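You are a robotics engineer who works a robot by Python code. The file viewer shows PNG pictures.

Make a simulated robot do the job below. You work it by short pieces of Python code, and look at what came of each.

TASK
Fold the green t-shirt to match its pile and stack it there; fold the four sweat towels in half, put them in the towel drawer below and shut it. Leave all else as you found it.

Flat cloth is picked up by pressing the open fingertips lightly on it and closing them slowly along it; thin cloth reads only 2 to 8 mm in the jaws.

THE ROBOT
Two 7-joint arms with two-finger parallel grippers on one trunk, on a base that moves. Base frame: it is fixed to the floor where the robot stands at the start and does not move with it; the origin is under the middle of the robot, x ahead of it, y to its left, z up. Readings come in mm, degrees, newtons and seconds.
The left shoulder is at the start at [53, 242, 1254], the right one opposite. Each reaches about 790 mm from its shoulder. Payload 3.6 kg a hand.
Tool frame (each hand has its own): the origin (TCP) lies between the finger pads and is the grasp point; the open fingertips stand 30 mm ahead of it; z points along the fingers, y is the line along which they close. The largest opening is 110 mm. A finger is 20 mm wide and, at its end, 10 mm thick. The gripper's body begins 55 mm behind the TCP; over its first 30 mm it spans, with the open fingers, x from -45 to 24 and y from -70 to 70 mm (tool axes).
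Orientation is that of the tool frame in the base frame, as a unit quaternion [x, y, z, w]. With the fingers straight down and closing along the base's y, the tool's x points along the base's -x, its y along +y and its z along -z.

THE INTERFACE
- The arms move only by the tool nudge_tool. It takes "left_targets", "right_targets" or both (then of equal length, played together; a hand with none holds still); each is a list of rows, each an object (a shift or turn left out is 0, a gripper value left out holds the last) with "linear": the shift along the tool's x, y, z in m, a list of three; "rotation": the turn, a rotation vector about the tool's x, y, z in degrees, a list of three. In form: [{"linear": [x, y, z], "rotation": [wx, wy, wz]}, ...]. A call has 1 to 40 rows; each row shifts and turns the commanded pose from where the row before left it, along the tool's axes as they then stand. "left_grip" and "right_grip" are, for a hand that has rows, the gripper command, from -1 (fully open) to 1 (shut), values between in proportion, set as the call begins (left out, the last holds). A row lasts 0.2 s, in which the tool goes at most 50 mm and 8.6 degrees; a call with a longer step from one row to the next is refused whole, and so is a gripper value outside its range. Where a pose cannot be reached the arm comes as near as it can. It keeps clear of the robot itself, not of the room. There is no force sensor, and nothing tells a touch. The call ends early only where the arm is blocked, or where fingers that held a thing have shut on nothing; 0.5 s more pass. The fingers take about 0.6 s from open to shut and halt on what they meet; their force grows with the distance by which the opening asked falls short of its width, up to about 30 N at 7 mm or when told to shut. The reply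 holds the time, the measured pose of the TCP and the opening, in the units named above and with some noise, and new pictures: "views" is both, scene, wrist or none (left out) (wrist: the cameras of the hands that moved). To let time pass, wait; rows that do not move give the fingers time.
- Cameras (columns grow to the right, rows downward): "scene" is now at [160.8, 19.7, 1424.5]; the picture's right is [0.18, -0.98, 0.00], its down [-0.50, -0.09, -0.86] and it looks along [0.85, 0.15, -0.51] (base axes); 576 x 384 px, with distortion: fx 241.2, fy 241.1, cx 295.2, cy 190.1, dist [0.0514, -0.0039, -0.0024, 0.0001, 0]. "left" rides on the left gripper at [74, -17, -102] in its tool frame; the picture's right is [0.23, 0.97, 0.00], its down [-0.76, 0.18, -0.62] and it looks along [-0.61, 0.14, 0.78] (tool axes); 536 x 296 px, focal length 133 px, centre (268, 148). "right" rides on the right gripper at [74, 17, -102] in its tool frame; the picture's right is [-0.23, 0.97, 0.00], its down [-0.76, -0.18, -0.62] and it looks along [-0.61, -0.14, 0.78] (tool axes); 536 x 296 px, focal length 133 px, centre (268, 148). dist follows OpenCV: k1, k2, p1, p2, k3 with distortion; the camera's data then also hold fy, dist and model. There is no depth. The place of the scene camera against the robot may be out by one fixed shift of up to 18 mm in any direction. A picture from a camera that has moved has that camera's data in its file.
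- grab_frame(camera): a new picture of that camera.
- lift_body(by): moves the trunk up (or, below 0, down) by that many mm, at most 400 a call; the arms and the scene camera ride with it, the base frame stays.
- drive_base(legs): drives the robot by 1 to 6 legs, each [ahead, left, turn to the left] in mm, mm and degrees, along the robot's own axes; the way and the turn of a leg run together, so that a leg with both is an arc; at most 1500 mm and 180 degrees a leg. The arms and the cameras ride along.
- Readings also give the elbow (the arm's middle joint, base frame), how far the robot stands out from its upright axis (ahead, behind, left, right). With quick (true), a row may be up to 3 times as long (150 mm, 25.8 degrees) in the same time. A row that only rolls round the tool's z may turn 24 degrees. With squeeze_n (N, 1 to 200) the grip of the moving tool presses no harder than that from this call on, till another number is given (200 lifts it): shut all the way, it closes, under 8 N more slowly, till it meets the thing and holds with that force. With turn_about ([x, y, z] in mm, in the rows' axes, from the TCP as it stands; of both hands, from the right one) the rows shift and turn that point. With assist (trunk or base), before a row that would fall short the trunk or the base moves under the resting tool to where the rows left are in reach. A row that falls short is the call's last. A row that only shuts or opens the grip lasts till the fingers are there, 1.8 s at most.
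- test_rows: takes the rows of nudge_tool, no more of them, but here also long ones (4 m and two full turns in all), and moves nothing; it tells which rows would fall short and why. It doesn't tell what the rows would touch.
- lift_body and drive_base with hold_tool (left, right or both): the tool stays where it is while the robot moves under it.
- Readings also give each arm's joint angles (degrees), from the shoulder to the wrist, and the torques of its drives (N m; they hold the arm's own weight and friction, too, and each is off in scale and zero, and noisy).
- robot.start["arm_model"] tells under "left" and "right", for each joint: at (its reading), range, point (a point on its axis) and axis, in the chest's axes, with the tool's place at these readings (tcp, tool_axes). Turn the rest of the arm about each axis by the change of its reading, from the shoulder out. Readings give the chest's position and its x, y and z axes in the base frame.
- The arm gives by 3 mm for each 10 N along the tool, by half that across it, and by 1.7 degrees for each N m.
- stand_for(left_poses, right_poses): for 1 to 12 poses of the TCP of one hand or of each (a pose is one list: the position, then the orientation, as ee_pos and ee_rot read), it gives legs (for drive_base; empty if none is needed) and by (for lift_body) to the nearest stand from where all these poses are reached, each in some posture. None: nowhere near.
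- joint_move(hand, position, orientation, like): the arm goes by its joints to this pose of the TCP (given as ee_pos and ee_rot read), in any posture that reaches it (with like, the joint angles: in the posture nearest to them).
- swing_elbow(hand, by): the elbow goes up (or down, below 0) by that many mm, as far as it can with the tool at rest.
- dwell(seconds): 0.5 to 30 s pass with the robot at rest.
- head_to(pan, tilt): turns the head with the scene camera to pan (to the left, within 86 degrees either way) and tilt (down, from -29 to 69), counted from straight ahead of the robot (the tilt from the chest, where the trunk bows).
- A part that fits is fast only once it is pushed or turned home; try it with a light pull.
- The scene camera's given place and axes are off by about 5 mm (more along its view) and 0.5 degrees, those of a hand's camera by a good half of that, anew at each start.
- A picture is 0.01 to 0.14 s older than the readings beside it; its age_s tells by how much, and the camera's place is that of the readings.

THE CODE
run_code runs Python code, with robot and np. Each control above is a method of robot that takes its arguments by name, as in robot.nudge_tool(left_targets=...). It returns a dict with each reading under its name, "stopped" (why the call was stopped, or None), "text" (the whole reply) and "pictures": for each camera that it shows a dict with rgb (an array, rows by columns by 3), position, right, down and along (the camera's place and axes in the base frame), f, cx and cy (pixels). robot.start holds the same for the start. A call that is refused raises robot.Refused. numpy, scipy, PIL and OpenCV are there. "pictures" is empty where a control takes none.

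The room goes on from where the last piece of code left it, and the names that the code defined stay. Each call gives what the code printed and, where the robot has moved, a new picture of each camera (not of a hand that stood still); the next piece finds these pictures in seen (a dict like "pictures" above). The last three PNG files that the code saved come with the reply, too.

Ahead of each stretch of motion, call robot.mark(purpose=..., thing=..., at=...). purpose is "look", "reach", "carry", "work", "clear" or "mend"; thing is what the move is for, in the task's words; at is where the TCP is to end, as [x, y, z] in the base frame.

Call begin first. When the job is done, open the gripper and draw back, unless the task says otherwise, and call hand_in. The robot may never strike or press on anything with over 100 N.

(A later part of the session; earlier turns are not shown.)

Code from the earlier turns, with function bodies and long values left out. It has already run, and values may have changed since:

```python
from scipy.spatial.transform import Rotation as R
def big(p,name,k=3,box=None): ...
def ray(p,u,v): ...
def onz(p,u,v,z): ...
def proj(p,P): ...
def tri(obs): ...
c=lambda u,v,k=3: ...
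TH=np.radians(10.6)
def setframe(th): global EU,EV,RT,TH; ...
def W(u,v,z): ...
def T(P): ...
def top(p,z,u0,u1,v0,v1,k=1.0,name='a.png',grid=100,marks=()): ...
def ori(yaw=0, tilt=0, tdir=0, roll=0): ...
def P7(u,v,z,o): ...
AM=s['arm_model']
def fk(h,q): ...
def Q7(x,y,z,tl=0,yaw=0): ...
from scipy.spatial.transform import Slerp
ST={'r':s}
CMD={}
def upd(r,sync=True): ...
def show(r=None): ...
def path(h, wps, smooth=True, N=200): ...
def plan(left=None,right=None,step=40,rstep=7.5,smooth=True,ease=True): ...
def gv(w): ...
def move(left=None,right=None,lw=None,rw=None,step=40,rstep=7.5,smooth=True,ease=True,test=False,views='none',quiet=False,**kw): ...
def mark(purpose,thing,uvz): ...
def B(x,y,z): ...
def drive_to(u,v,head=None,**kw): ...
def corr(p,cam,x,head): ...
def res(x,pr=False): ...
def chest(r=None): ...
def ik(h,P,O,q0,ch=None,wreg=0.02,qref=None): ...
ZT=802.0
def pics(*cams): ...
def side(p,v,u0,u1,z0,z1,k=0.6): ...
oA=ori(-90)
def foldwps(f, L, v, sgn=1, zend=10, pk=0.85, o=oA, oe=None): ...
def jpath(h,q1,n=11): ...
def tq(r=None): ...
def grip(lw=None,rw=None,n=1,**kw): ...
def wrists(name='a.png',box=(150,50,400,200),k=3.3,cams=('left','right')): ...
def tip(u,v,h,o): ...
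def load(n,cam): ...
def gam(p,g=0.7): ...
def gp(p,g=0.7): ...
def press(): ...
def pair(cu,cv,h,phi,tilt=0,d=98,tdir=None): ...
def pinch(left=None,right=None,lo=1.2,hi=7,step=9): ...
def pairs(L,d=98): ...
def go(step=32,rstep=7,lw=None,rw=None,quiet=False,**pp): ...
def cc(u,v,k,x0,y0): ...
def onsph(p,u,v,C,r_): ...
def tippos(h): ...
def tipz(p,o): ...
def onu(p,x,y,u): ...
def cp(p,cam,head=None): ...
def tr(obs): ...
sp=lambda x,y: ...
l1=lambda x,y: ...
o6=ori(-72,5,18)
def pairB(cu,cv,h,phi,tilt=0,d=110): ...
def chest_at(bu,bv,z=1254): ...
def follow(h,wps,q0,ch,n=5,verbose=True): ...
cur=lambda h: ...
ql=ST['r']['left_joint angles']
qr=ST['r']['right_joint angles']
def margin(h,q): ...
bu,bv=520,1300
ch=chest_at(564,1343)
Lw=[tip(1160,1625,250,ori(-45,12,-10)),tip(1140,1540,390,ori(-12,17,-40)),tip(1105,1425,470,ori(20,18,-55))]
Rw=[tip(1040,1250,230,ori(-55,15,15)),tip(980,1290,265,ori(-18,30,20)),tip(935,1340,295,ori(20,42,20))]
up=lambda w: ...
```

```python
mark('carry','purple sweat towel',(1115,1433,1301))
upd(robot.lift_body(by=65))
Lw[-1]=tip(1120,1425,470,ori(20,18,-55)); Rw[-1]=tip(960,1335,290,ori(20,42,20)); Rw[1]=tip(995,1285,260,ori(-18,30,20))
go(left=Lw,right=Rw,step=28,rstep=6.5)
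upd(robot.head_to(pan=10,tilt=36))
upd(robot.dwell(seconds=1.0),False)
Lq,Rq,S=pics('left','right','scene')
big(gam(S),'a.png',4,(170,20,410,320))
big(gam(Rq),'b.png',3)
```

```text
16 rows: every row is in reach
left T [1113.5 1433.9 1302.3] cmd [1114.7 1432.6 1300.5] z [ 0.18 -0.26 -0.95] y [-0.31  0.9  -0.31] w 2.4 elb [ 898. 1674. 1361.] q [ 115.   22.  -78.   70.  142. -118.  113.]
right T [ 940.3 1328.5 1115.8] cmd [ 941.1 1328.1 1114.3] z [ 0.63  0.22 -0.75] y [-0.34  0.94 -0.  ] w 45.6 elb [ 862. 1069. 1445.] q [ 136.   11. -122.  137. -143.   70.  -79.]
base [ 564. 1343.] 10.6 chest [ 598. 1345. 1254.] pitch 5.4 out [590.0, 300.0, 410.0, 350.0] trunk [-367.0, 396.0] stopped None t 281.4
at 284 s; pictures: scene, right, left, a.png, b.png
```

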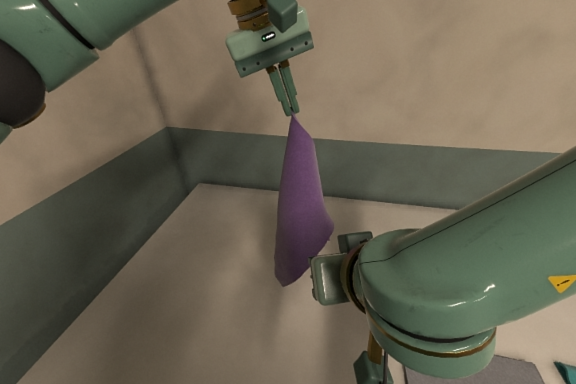

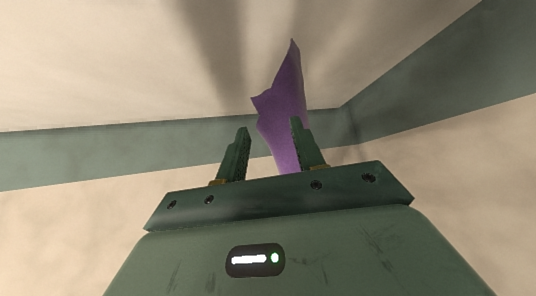

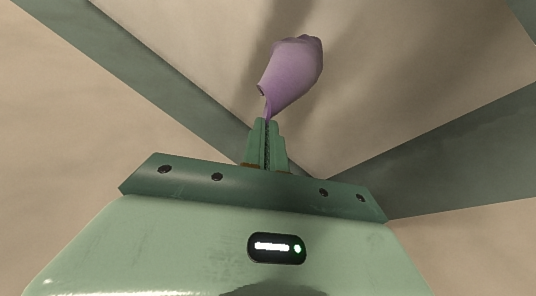

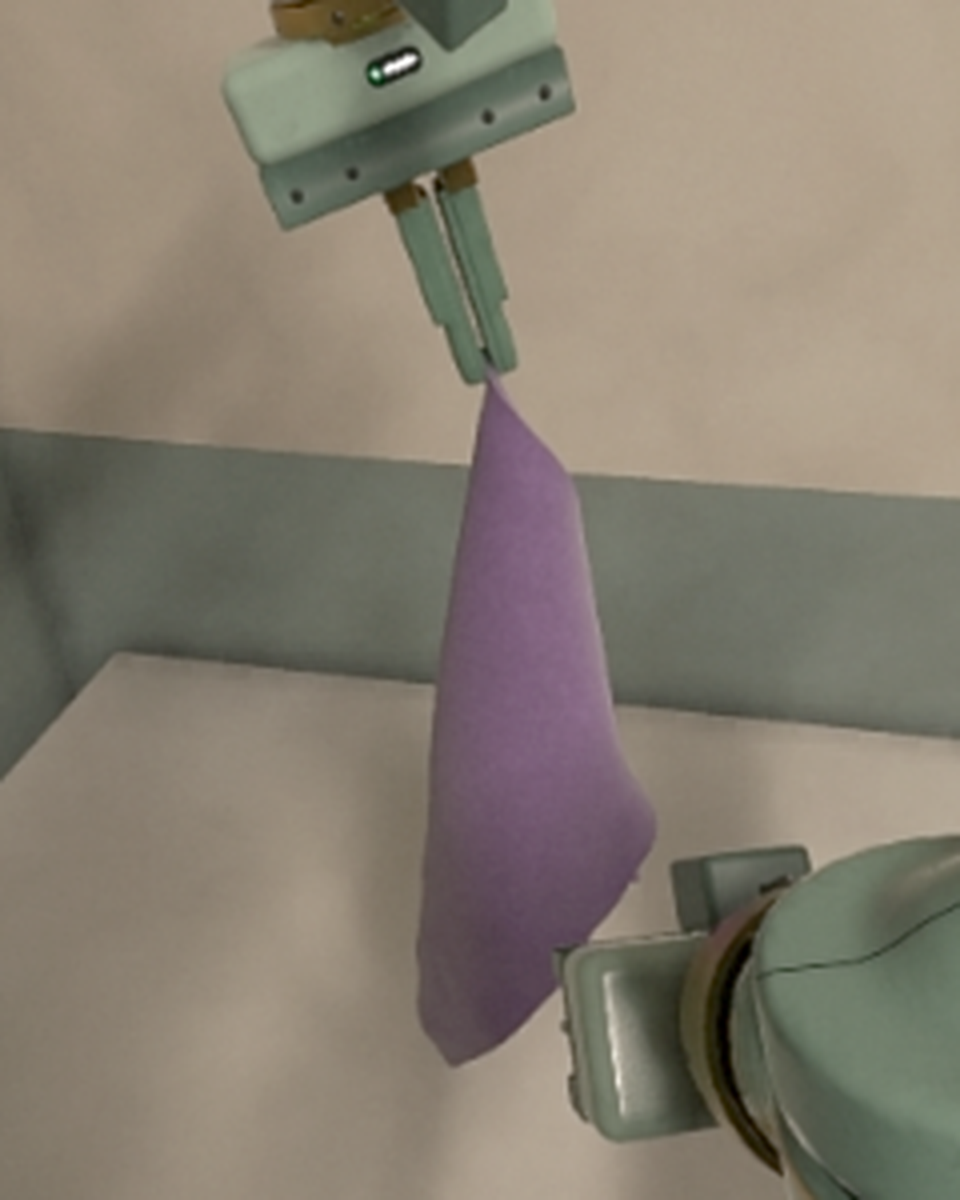

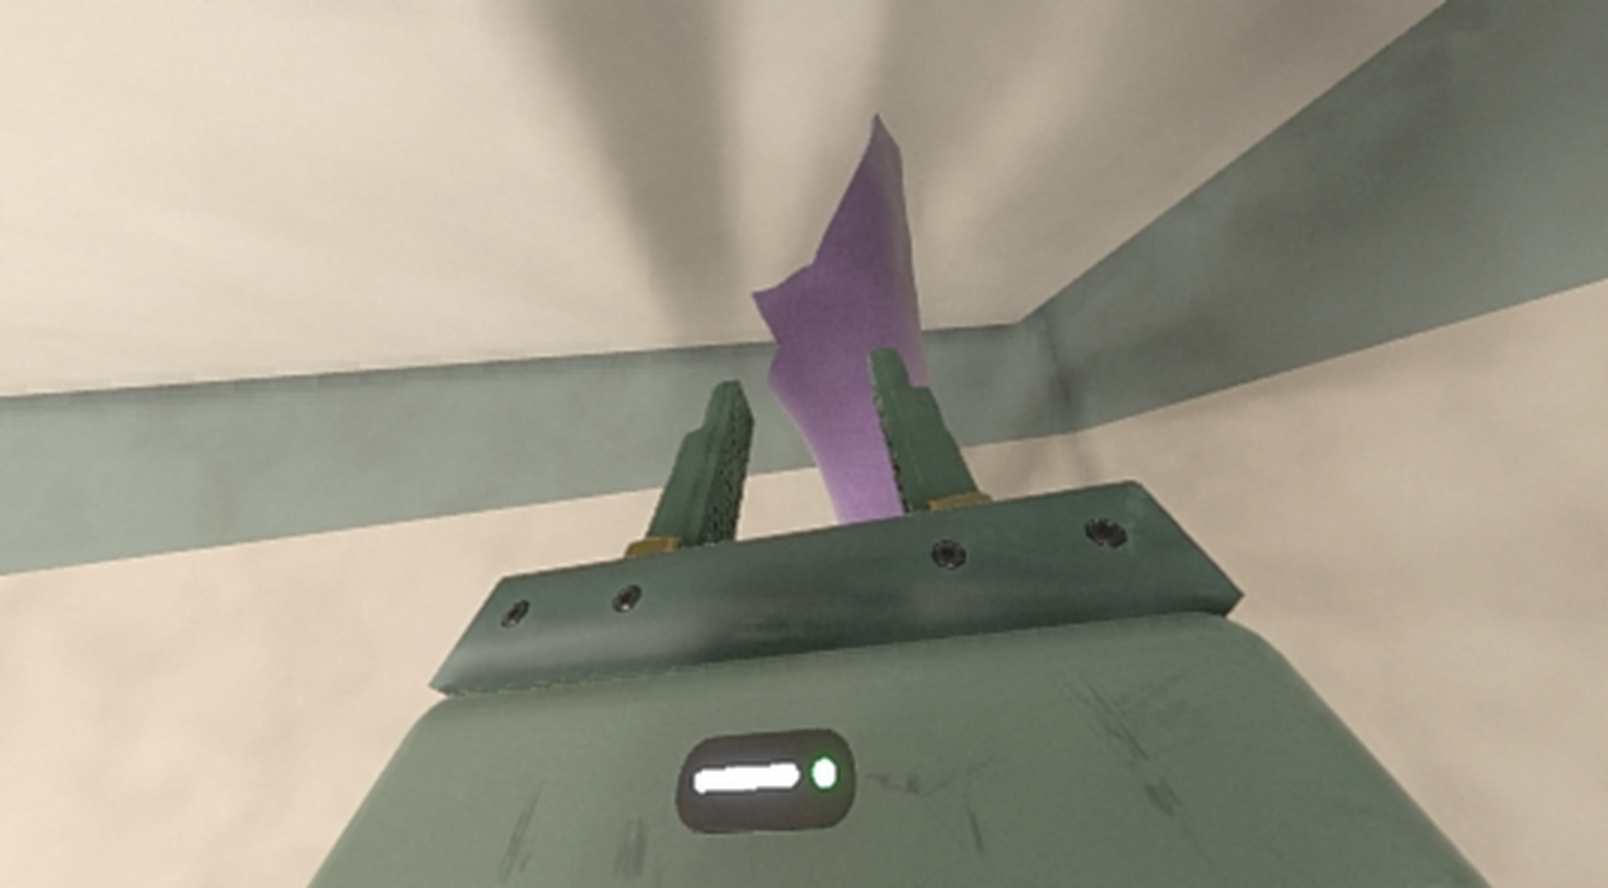

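```python
Lq,Rq,S=pics('left','right','scene')
big(gam(Lq),'a.png',9,(230,20,350,140))
big(gam(Rq),'b.png',7,(225,25,335,185))
big(gam(S),'c.png',6.5,(255,105,355,295))
A=tippos('left'); print(T(A)-[0,0,ZT],T(Lq['position'])-[0,0,ZT],T(Rq['position'])-[0,0,ZT],T(S['position'])-[0,0,ZT])
```

```text
[1119.01797416 1426.67869459  471.63705469] [1032.15104946 1422.97766411  597.13165907] [ 819.06843621 1302.17893639  338.67135925] [ 713.71863849 1353.63201954  611.13393692]
at 286 s; pictures: a.png, b.png, c.png
```

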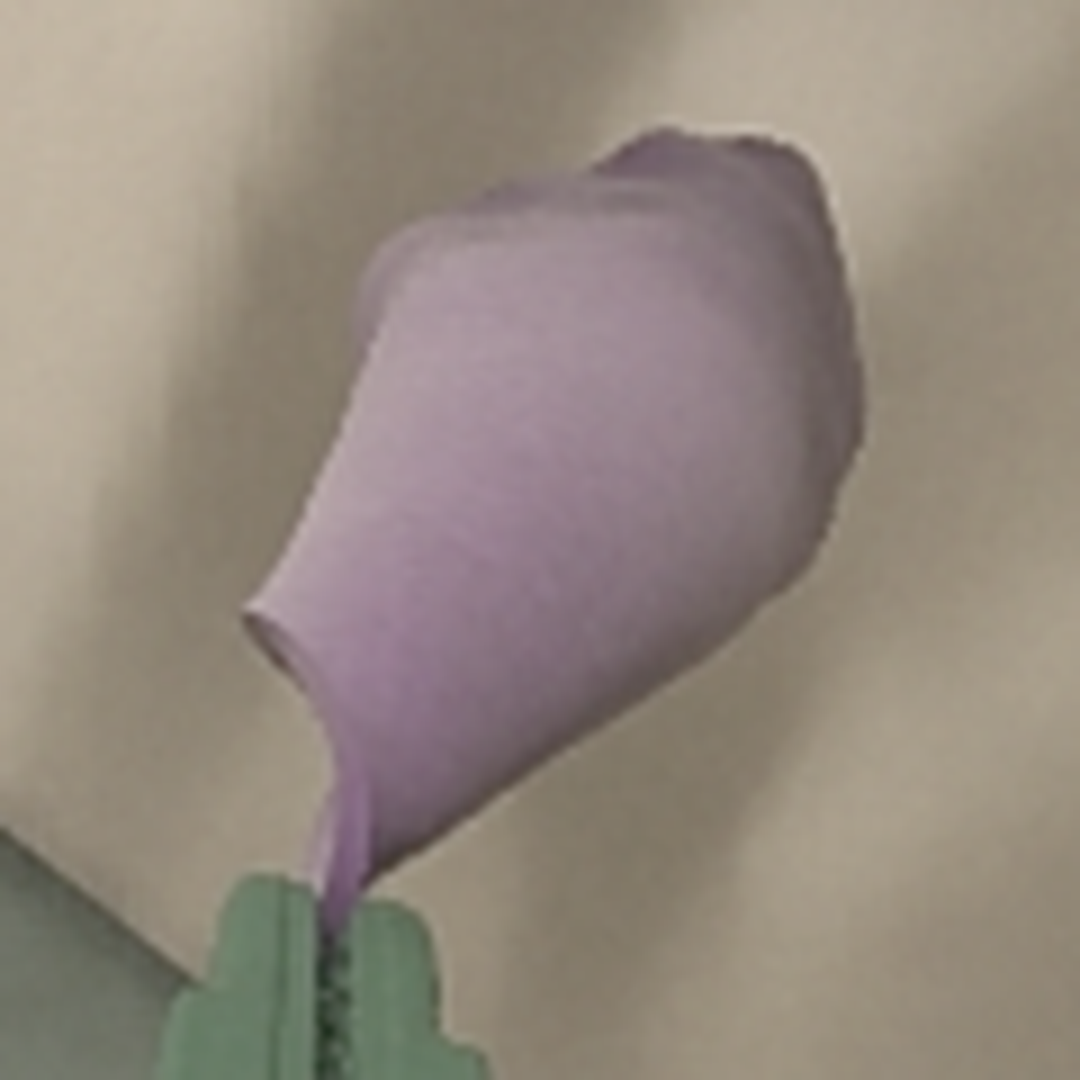

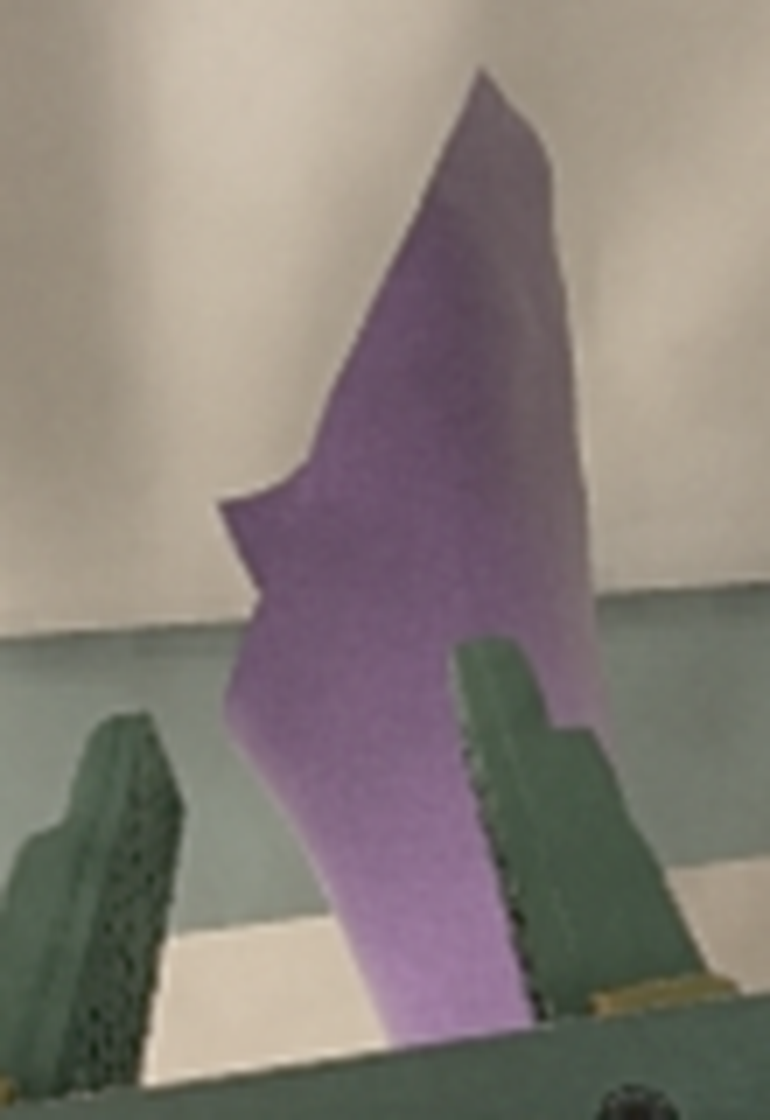

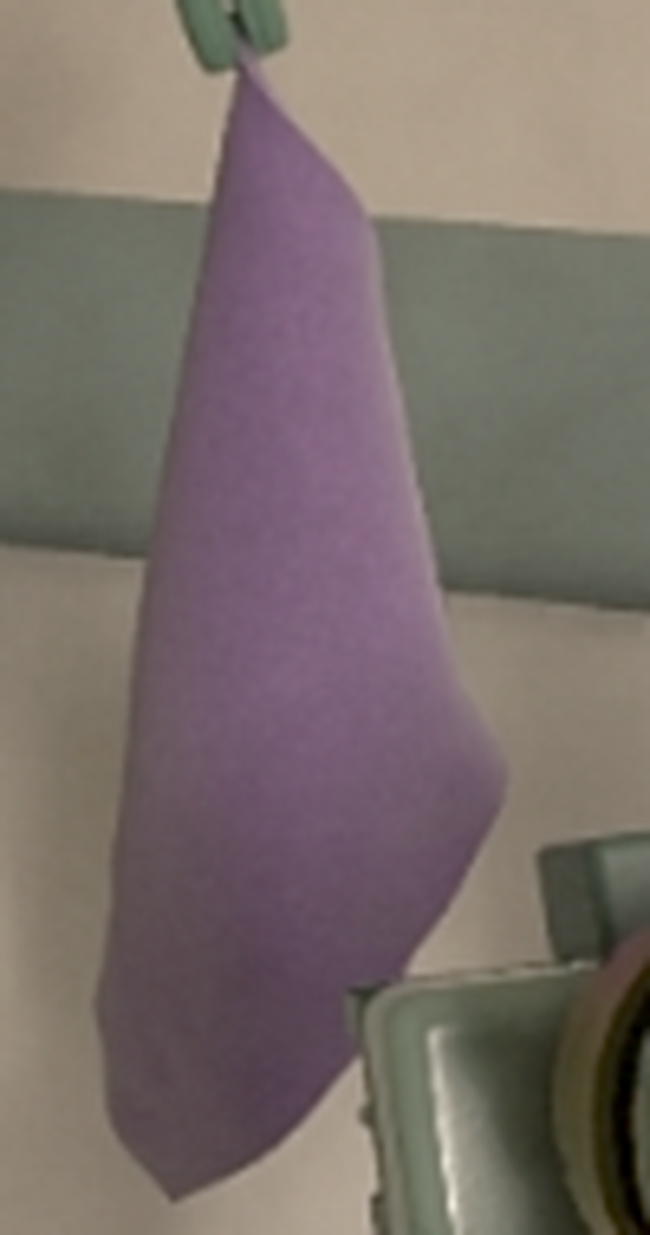

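```python
mark('work','purple sweat towel',(1112,1430,1301))
go(left=[tip(1120,1425,470,ori(-45,16,-40)),tip(1120,1425,470,ori(-110,16,-30))],step=28,rstep=8)
upd(robot.dwell(seconds=1.5),False)
Lq,Rq,S=pics('left','right','scene')
big(gam(Lq),'a.png',6,(200,10,380,160))
big(gam(Rq),'b.png',7,(215,25,345,185))
big(gam(S),'c.png',6.5,(245,105,365,295))
```

```text
18 rows: every row is in reach
left T [1112.3 1429.6 1302.2] cmd [1112.8 1429.1 1300.8] z [ 0.24 -0.14 -0.96] y [ 0.91 -0.32  0.27] w 2.4 elb [ 917. 1644. 1324.] q [ 106.   15.  -60.   71.  137. -142.    0.]
right T [ 940.1 1328.6 1116. ] cmd [ 940.4 1328.5 1115.8] z [ 0.63  0.22 -0.75] y [-0.34  0.94 -0.  ] w 45.6 elb [ 862. 1069. 1445.] q [ 136.   11. -122.  137. -143.   69.  -79.]
base [ 564. 1343.] 10.6 chest [ 598. 1345. 1254.] pitch 5.4 out [600.0, 300.0, 380.0, 350.0] trunk [-367.0, 396.0] stopped None t 290.0
at 291 s; pictures: scene, left, a.png, b.png, c.png
```

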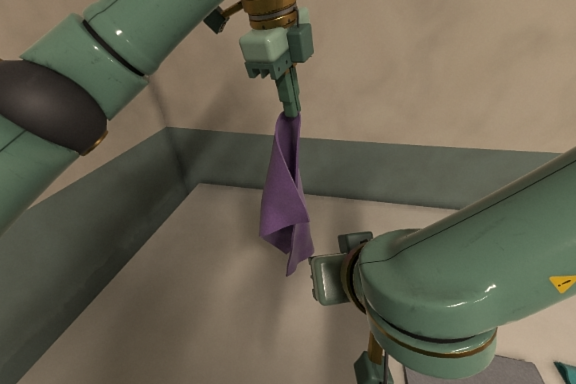

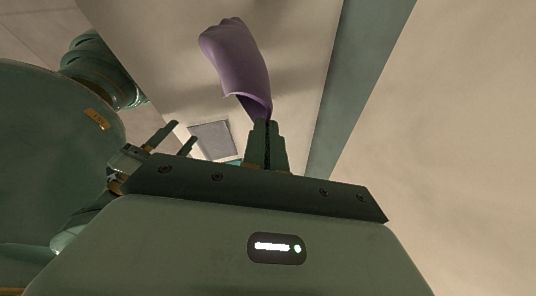

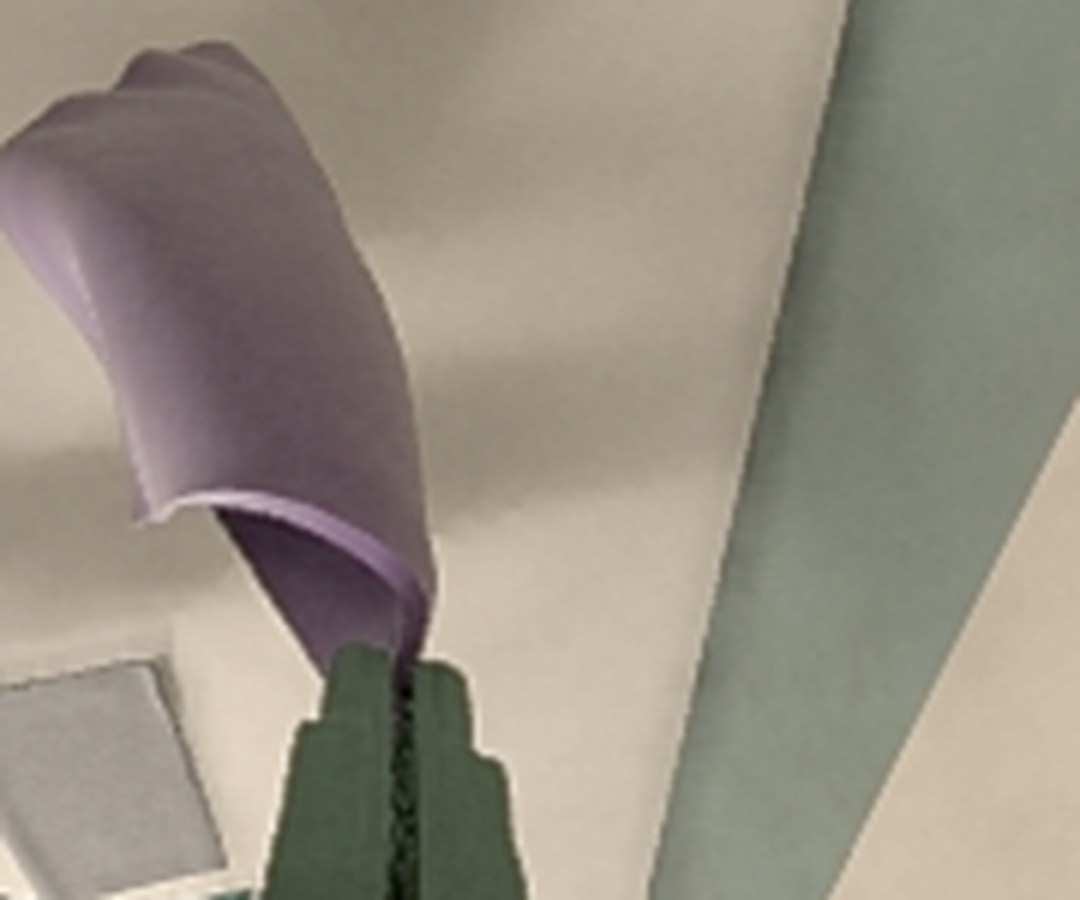

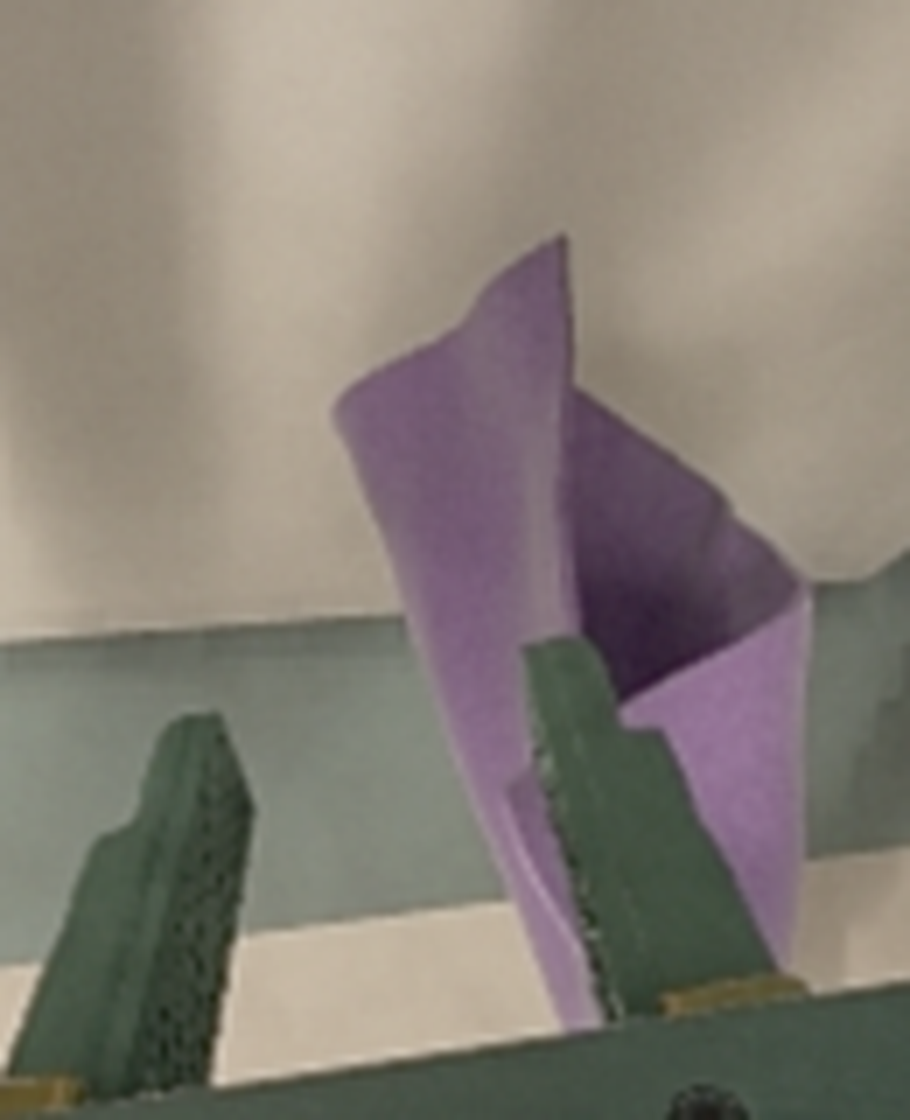

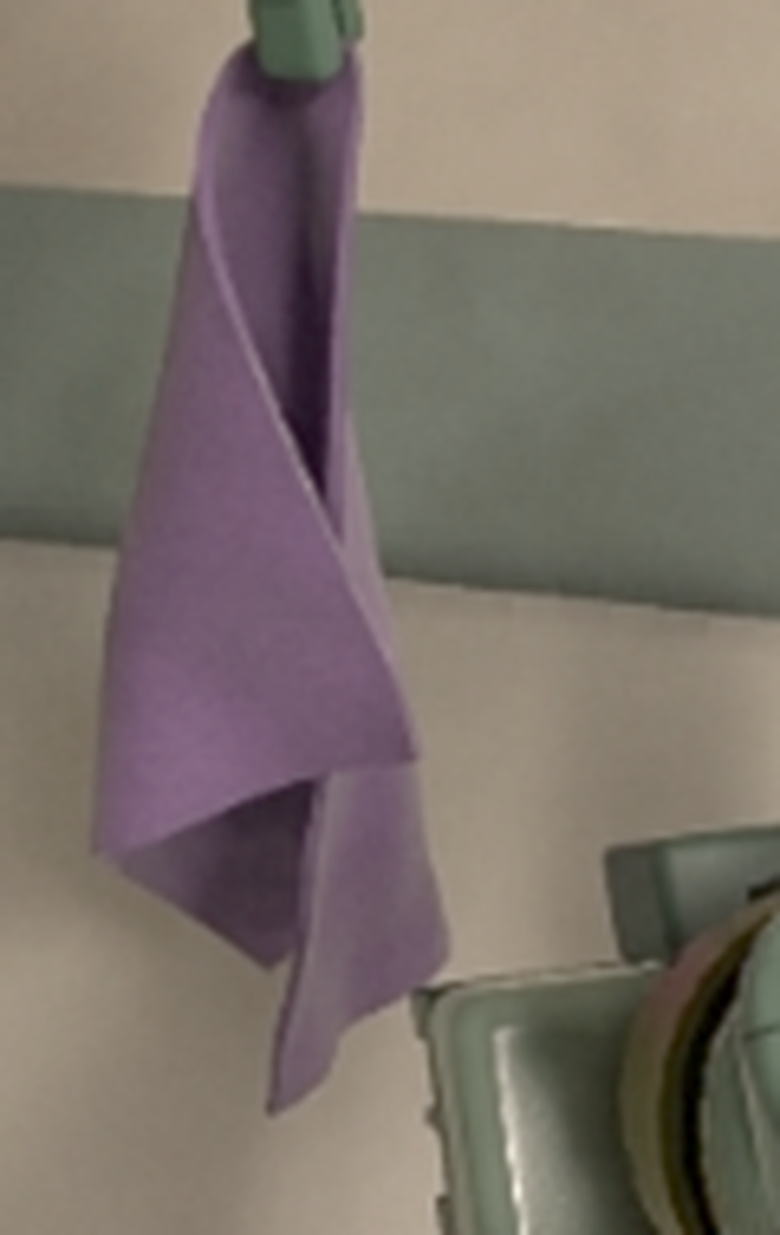

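```python
sS=lambda x,y:(S,*cc(x,y,6.5,245,105)); sR=lambda x,y:(Rq,*cc(x,y,7,215,25)); sL=lambda x,y:(Lq,*cc(x,y,6,200,10))
A=T(tippos('left'))-[0,0,ZT]
res_={}
for nm,ob in dict(B=[sS(417,760),sR(510,790),sL(135,525)],B2=[sS(417,760),sR(510,790)],fold=[sS(95,850),sR(808,588)],C=[sS(270,1112),sR(563,237)],rf=[sS(450,955),sR(335,410)]).items():
    p_,e_=tr(ob); res_[nm]=p_; print(nm,p_,e_,'dist A',round(np.linalg.norm(p_-A)))
# short edge curve: scene points against the left camera's outline
edgeL=np.array([cc(x,y,6,200,10) for x,y in [(410,640),(405,590),(350,545),(290,508),(220,492),(170,500),(150,518),(135,525)]])
for x,y in [(215,95),(205,200),(240,320),(300,460),(345,560),(385,660)]:
    o_,d_=ray(S,*cc(x,y,6.5,245,105)); ts=np.arange(350,650,1.); Ps=o_+ts[:,None]*d_; pr=proj(Lq,Ps)
    dense=np.concatenate([np.linspace(a_,b_,20) for a_,b_ in zip(edgeL[:-1],edgeL[1:])])
    dd=np.linalg.norm(pr[:,None]-dense[None],axis=2).min(1); i_=dd.argmin(); print((x,y),np.round(T(Ps[i_])-[0,0,ZT]),round(dd[i_],1))
```

```text
B [1060. 1387.  279.] [array([0.5, 0.7]), array([-1.5,  1.7]), array([-1.1, -2. ])] dist A 204
B2 [1064. 1390.  276.] [array([-0.9,  0.4]), array([-0.8,  0.5])] dist A 205
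fold [1056. 1494.  225.] [array([-0.5,  0.5]), array([-0.6,  0.5])] dist A 262
C [1049. 1436.  106.] [array([-0.4,  0.5]), array([-0.5,  0.7])] dist A 371
rf [1150. 1380.   85.] [array([-0.1,  0.1]), array([-0.2,  0.1])] dist A 389
(215, 95) [1111. 1455.  463.] 0.3
(205, 200) [1093. 1454.  442.] 0.2
(240, 320) [1077. 1442.  416.] 1.7
(300, 460) [1073. 1426.  376.] 1.4
(345, 560) [1069. 1412.  346.] 0.8
(385, 660) [1065. 1399.  314.] 1.1
at 291 s; pictures: none, as the robot has not moved
```

```python
ch=chest(); ql=ST['r']['left_joint angles']; qr=ST['r']['right_joint angles']
for phi in (90,75,60):
  for tl_ in (55,68):
    o_=ori(phi,tl_,phi); z_=T(o_.apply([0,0,1])); g=np.array([1062,1410,287])
    print('phi',phi,'tilt',tl_)
    follow('right',[cur('right'),tip(*(g-75*z_),o_),tip(*g,o_)],qr,ch)
```

```text
phi 90 tilt 55
   right [1062. 1324. 1149.] q [ 131.   21. -143.   95. -147.  -42.  -91.] err 0.0 elb [ 873. 1006. 1406.]
   right [1062. 1385. 1106.] q [ 123.   13. -138.   91. -146.  -34.  -95.] err 0.0 elb [ 901. 1049. 1374.]
phi 90 tilt 68
   right [1062. 1313. 1128.] q [ 113.   35. -125.   95. -159.  -40.  -93.] err 0.0 elb [ 880.  944. 1316.]
   right [1062. 1382. 1100.] q [ 106.   25. -121.   91. -159.  -32.  -97.] err 0.0 elb [ 908.  993. 1293.]
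phi 75 tilt 55
   right [1040. 1327. 1149.] q [ 135.   26. -140.  111. -147.  -15.  -96.] err 0.0 elb [ 855.  983. 1417.]
   right [1056. 1386. 1106.] q [ 123.   18. -133.  103. -148.   -8. -100.] err 0.0 elb [ 895. 1027. 1376.]
phi 75 tilt 68
   right [1037. 1316. 1128.] q [ 113.   42. -122.  113. -164.   -9. -101.] err 0.0 elb [ 860.  914. 1312.]
   right [1055. 1383. 1100.] q [ 104.   30. -116.  104. -164.   -3. -103.] err 0.0 elb [ 899.  969. 1281.]
phi 60 tilt 55
   right [1019. 1336. 1149.] q [ 132.   30. -132.  123. -152.   15.  -98.] err 0.0 elb [ 854.  968. 1407.]
   right [1050. 1389. 1106.] q [ 120.   20. -127.  111. -156.   18.  -98.] err 0.0 elb [ 897. 1017. 1364.]
phi 60 tilt 68
   right [1013. 1326. 1128.] q [  90.   47.  -95.  127. -154.   31. -135.] err 1.4 elb [ 850.  895. 1228.]
   right [1048. 1386. 1100.] q [  85.   34.  -94.  114. -158.   31. -134.] err 0.0 elb [ 889.  954. 1202.]
at 291 s; pictures: none, as the robot has not moved
```

```python
oC=ori(62,60,62); zC=T(oC.apply([0,0,1])); g=np.array([1063,1408,288.])
mark('reach','purple sweat towel',tuple(g-30*zC+[0,0,ZT]))
go(right=[tip(*(g-62*zC),oC)],step=28,rstep=7)
Rq2,S2q=pics('right','scene')
big(gam(Rq2),'b.png',6,(190,25,370,185))
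big(gam(S2q),'c.png',6.5,(245,105,365,295))
print(proj(Rq2,W(1062,1388,ZT+277)),(proj(Rq2,W(1062,1388,ZT+277))-[190,25])*6)
```

```text
7 rows: every row is in reach
left T [1112.5 1429.2 1301.8] cmd [1112.8 1429.1 1300.8] z [ 0.24 -0.14 -0.96] y [ 0.91 -0.32  0.27] w 2.4 elb [ 917. 1644. 1324.] q [ 106.   15.  -60.   71.  137. -142.    0.]
right T [1025.  1337.2 1136.6] cmd [1025.6 1337.7 1136. ] z [ 0.41  0.76 -0.5 ] y [-0.88  0.47 -0.01] w 45.6 elb [ 866.  939. 1347.] q [ 119.   36. -122.  122. -154.   18. -110.]
base [ 564. 1343.] 10.6 chest [ 598. 1345. 1254.] pitch 5.4 out [600.0, 300.0, 380.0, 480.0] trunk [-367.0, 396.0] stopped None t 293.3
[[260.20949088  99.53394517]] [[421.25694527 447.20367104]]
at 293 s; pictures: scene, right, b.png, c.png
```

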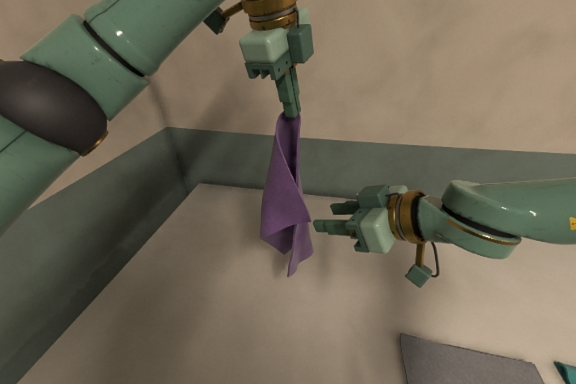

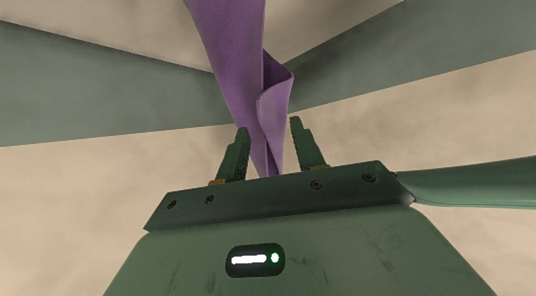

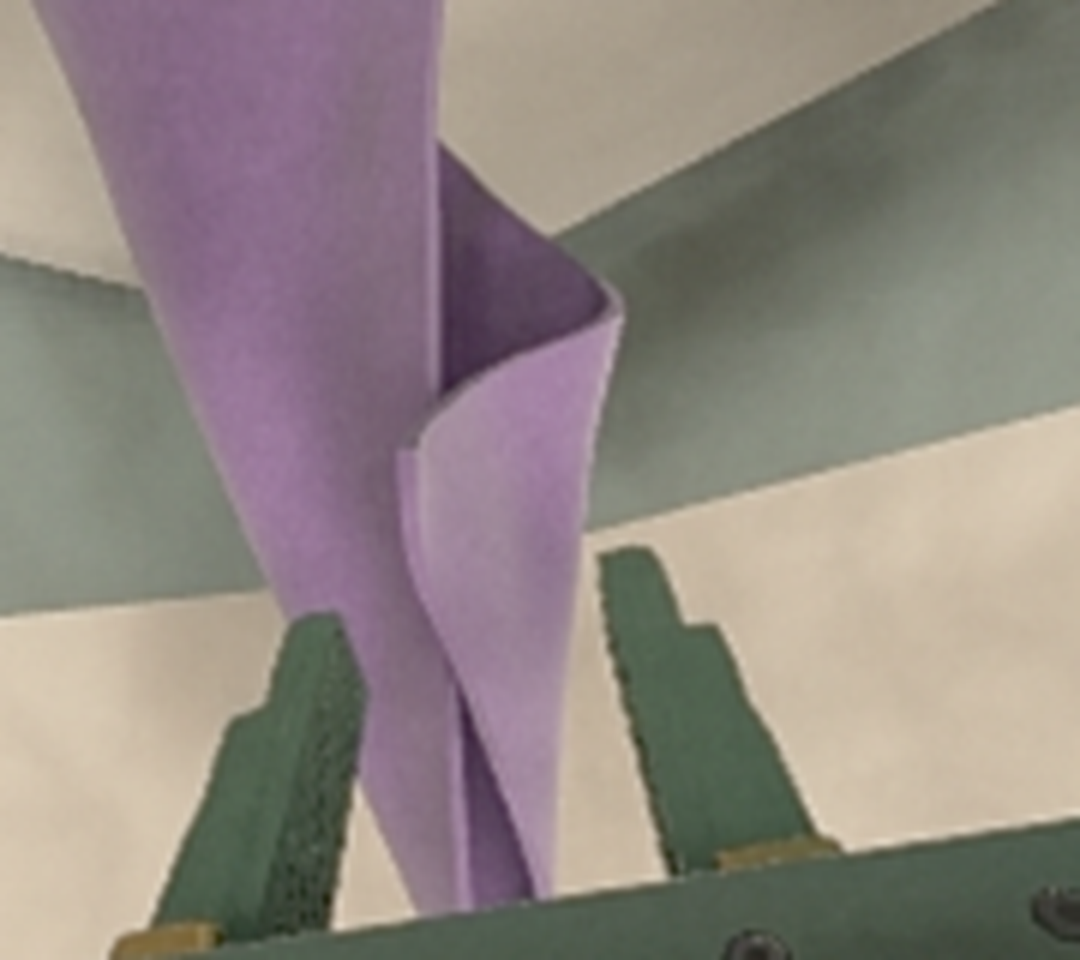

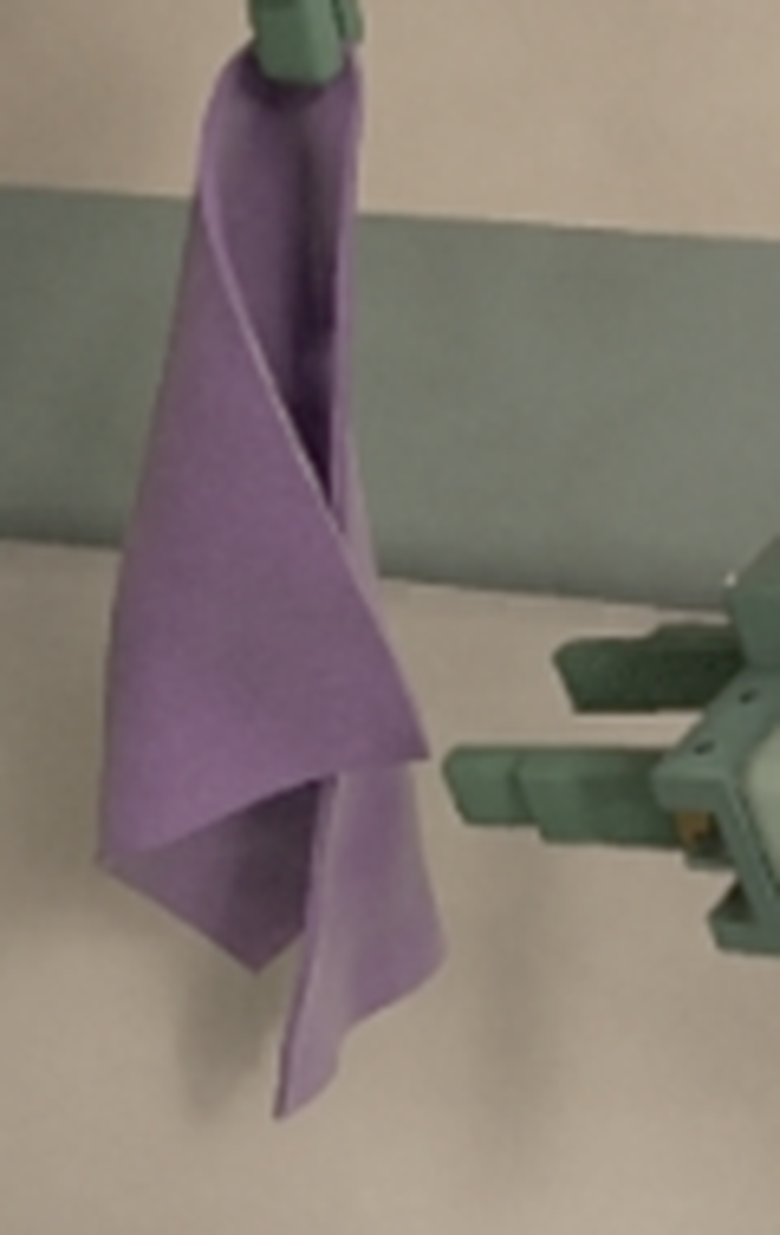

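```python
show()
Rq2,S2q,Lq2=pics('right','scene','left')
big(gam(Rq2),'b.png',6,(190,25,370,185))
big(gam(S2q),'c.png',6.5,(245,105,365,295))
```

```text
left T [1112.5 1429.2 1301.8] cmd [1112.8 1429.1 1300.8] z [ 0.24 -0.14 -0.96] y [ 0.91 -0.32  0.27] w 2.4 elb [ 917. 1644. 1324.] q [ 106.   15.  -60.   71.  137. -142.    0.]
right T [1025.  1337.2 1136.6] cmd [1025.6 1337.7 1136. ] z [ 0.41  0.76 -0.5 ] y [-0.88  0.47 -0.01] w 45.6 elb [ 866.  939. 1347.] q [ 119.   36. -122.  122. -154.   18. -110.]
base [ 564. 1343.] 10.6 chest [ 598. 1345. 1254.] pitch 5.4 out [600.0, 300.0, 380.0, 480.0] trunk [-367.0, 396.0] stopped None t 293.3
at 294 s; pictures: b.png, c.png
```

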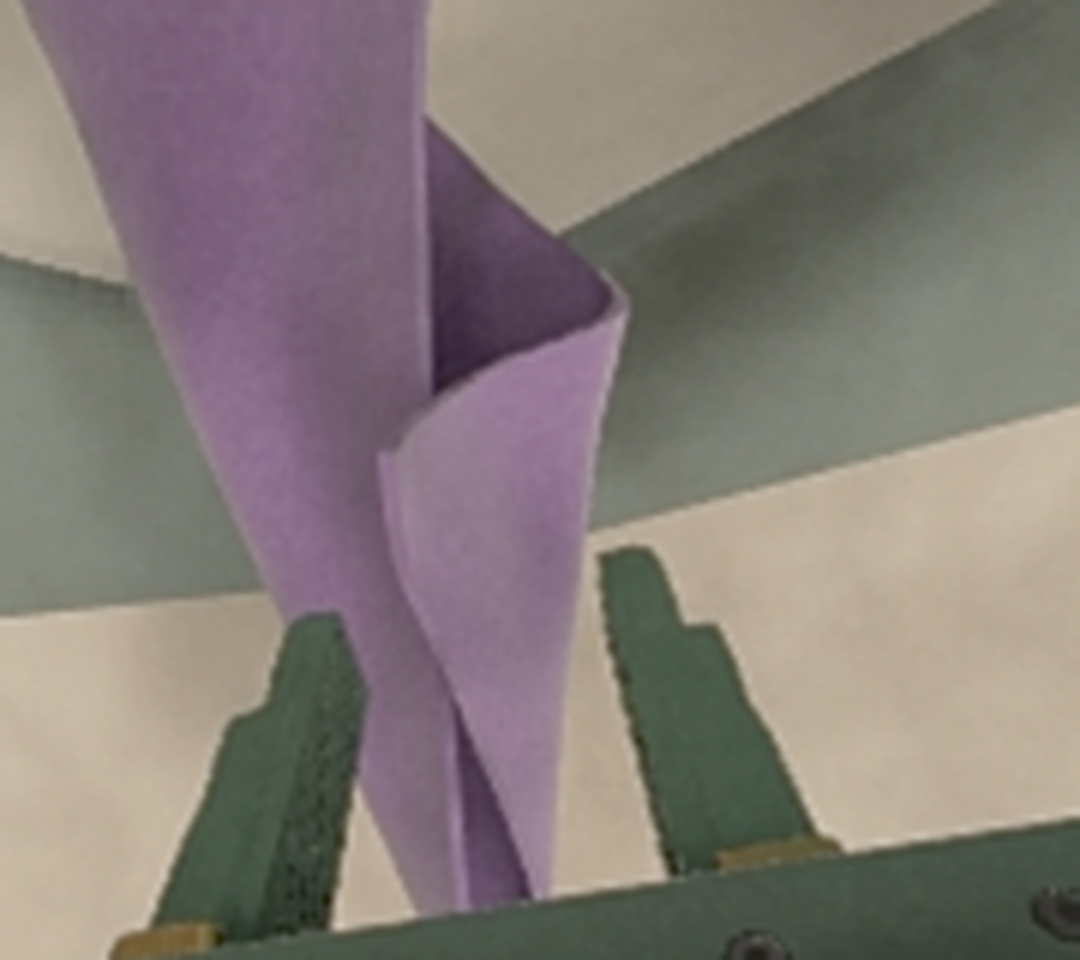

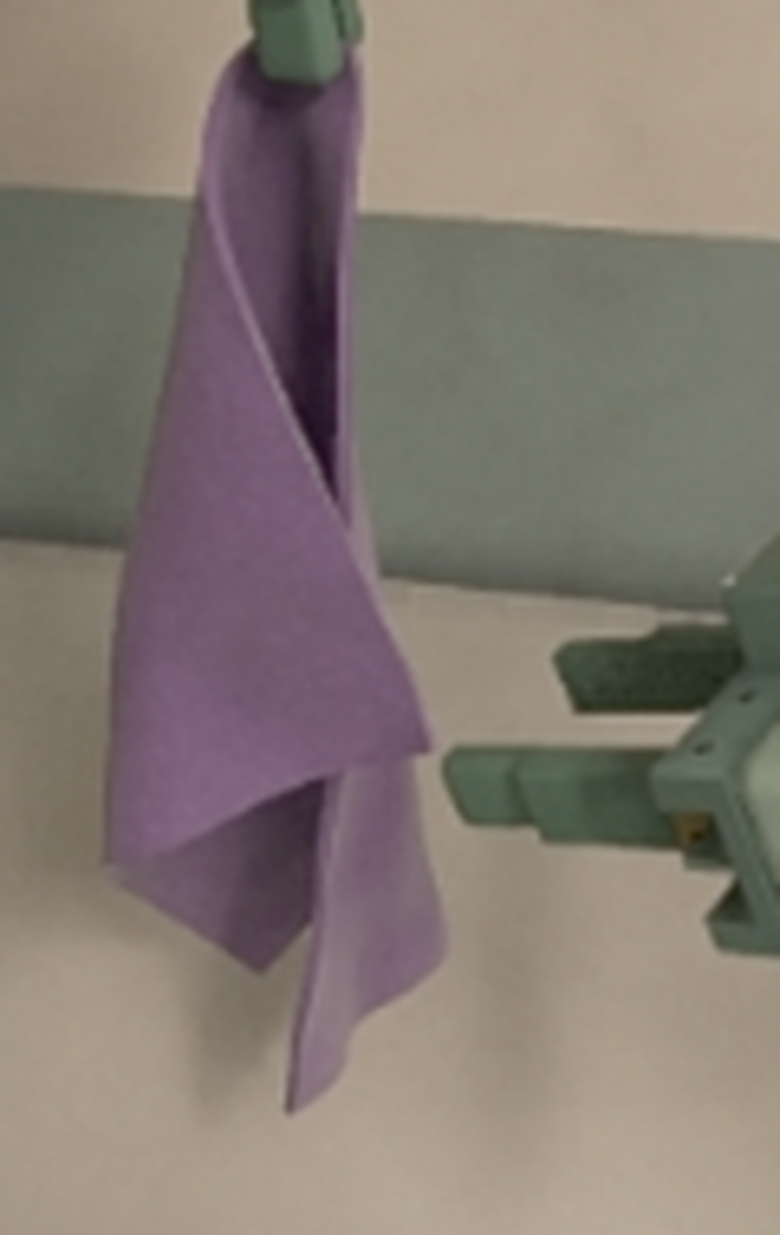

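```python
sS=lambda x,y:(S2q,*cc(x,y,6.5,245,105)); sR=lambda x,y:(Rq2,*cc(x,y,6,190,25))
Bx,e_=tri([sS(431,750),sR(386,453)]); print('B',np.round(T(Bx)-[0,0,ZT],1),e_)
Fx,e_=tri([sS(105,862),sR(622,300)]); print('fold',np.round(T(Fx)-[0,0,ZT],1),e_)
tool=lambda P_:np.round(CMD['right'][1].inv().apply(P_-tippos('right')),1)
print('B in tool (from tip)',tool(Bx),'fold',tool(Fx))
def curve(spts,rpts):
    E=np.array([cc(x,y,6,190,25) for x,y in rpts]); dense=np.concatenate([np.linspace(a_,b_,40) for a_,b_ in zip(E[:-1],E[1:])])
    for x,y in spts:
        o_,d_=ray(S2q,*cc(x,y,6.5,245,105)); ts=np.arange(380,650,.5); Ps=o_+ts[:,None]*d_; pr=proj(Rq2,Ps)
        dd=np.linalg.norm(pr[:,None]-dense[None],axis=2).min(1); i_=dd.argmin(); print((x,y),np.round(T(Ps[i_])-[0,0,ZT]),tool(Ps[i_]),round(dd[i_],1))
print('long edge A-C'); curve([(340,440),(335,780),(320,880)],[(420,0),(428,390),(455,720),(462,910)])
print('short edge'); curve([(415,690),(385,610),(345,520)],[(386,453),(398,570),(440,665),(490,790),(535,895)])
print('long edge B'); curve([(380,762),(320,778),(250,810)],[(386,453),(440,400),(500,362),(610,315)])
```

```text
B [1070.7 1384.9  275.6] [array([-0.1,  0.2]), array([-0.1,  0.2])]
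fold [1048.9 1487.1  229.2] [array([-0. ,  0.2]), array([-0.1,  0.2])]
B in tool (from tip) [ 19.1 -17.7  53.7] fold [ 19.3  49.6 146.1]
long edge A-C
(340, 440) [1097. 1418.  369.] [-82.9 -25.3  43.3] 0.0
(335, 780) [1076. 1416.  253.] [24.  -7.8 90.9] 0.3
(320, 880) [1070. 1420.  211.] [ 59.7  -0.8 112.4] 0.5
short edge
(415, 690) [1078. 1391.  293.] [ -0.8 -21.2  52.7] 0.2
(385, 610) [1082. 1402.  320.] [-29.7 -19.5  48.7] 0.1
(345, 520) [1085. 1415.  349.] [-61.4 -16.4  45.5] 0.1
long edge B
(380, 762) [1072. 1401.  267.] [ 19.4 -11.6  70.9] 0.2
(320, 778) [1072. 1420.  257.] [19.5 -2.1 90.2] 0.1
(250, 810) [1063. 1441.  247.] [ 20.4  15.6 107.8] 0.1
at 294 s; pictures: none, as the robot has not moved
```

```python
t0=tippos('right'); oc=CMD['right'][1]
p1=T(t0+oc.apply([2,-17,36])); p2=T(t0+oc.apply([2,-17,67]))
mark('reach','purple sweat towel',tuple(p2-30*zC))
go(right=[tipz(p1,oC),tipz(p2,oC)],step=16,quiet=True)
Rq3=pics('right'); big(gam(Rq3),'a.png',7,(205,50,345,180))
grip(None,0,squeeze_n=200)
Rq4,S4q=pics('right','scene')
big(gam(Rq4),'b.png',7,(205,50,345,180))
big(gam(S4q),'c.png',6.5,(245,105,365,295))
```

```text
2 rows: every row is in reach
left T [1112.7 1429.2 1301.7] cmd [1112.8 1429.1 1300.8] z [ 0.24 -0.14 -0.96] y [ 0.91 -0.32  0.27] w 2.4 elb [ 917. 1644. 1324.] q [ 106.   15.  -60.   71.  137. -142.    0.]
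right T [1067.  1380.  1102.1] cmd [1067.4 1380.  1100.8] z [ 0.41  0.76 -0.5 ] y [-0.88  0.47 -0.01] w 2.7 elb [ 901.  978. 1299.] q [ 107.   28. -115.  109. -146.   19. -123.]
base [ 564. 1343.] 10.6 chest [ 599. 1345. 1254.] pitch 5.4 out [600.0, 300.0, 380.0, 440.0] trunk [-367.0, 396.0] stopped None t 295.9
at 296 s; pictures: scene, right, a.png, b.png, c.png
```

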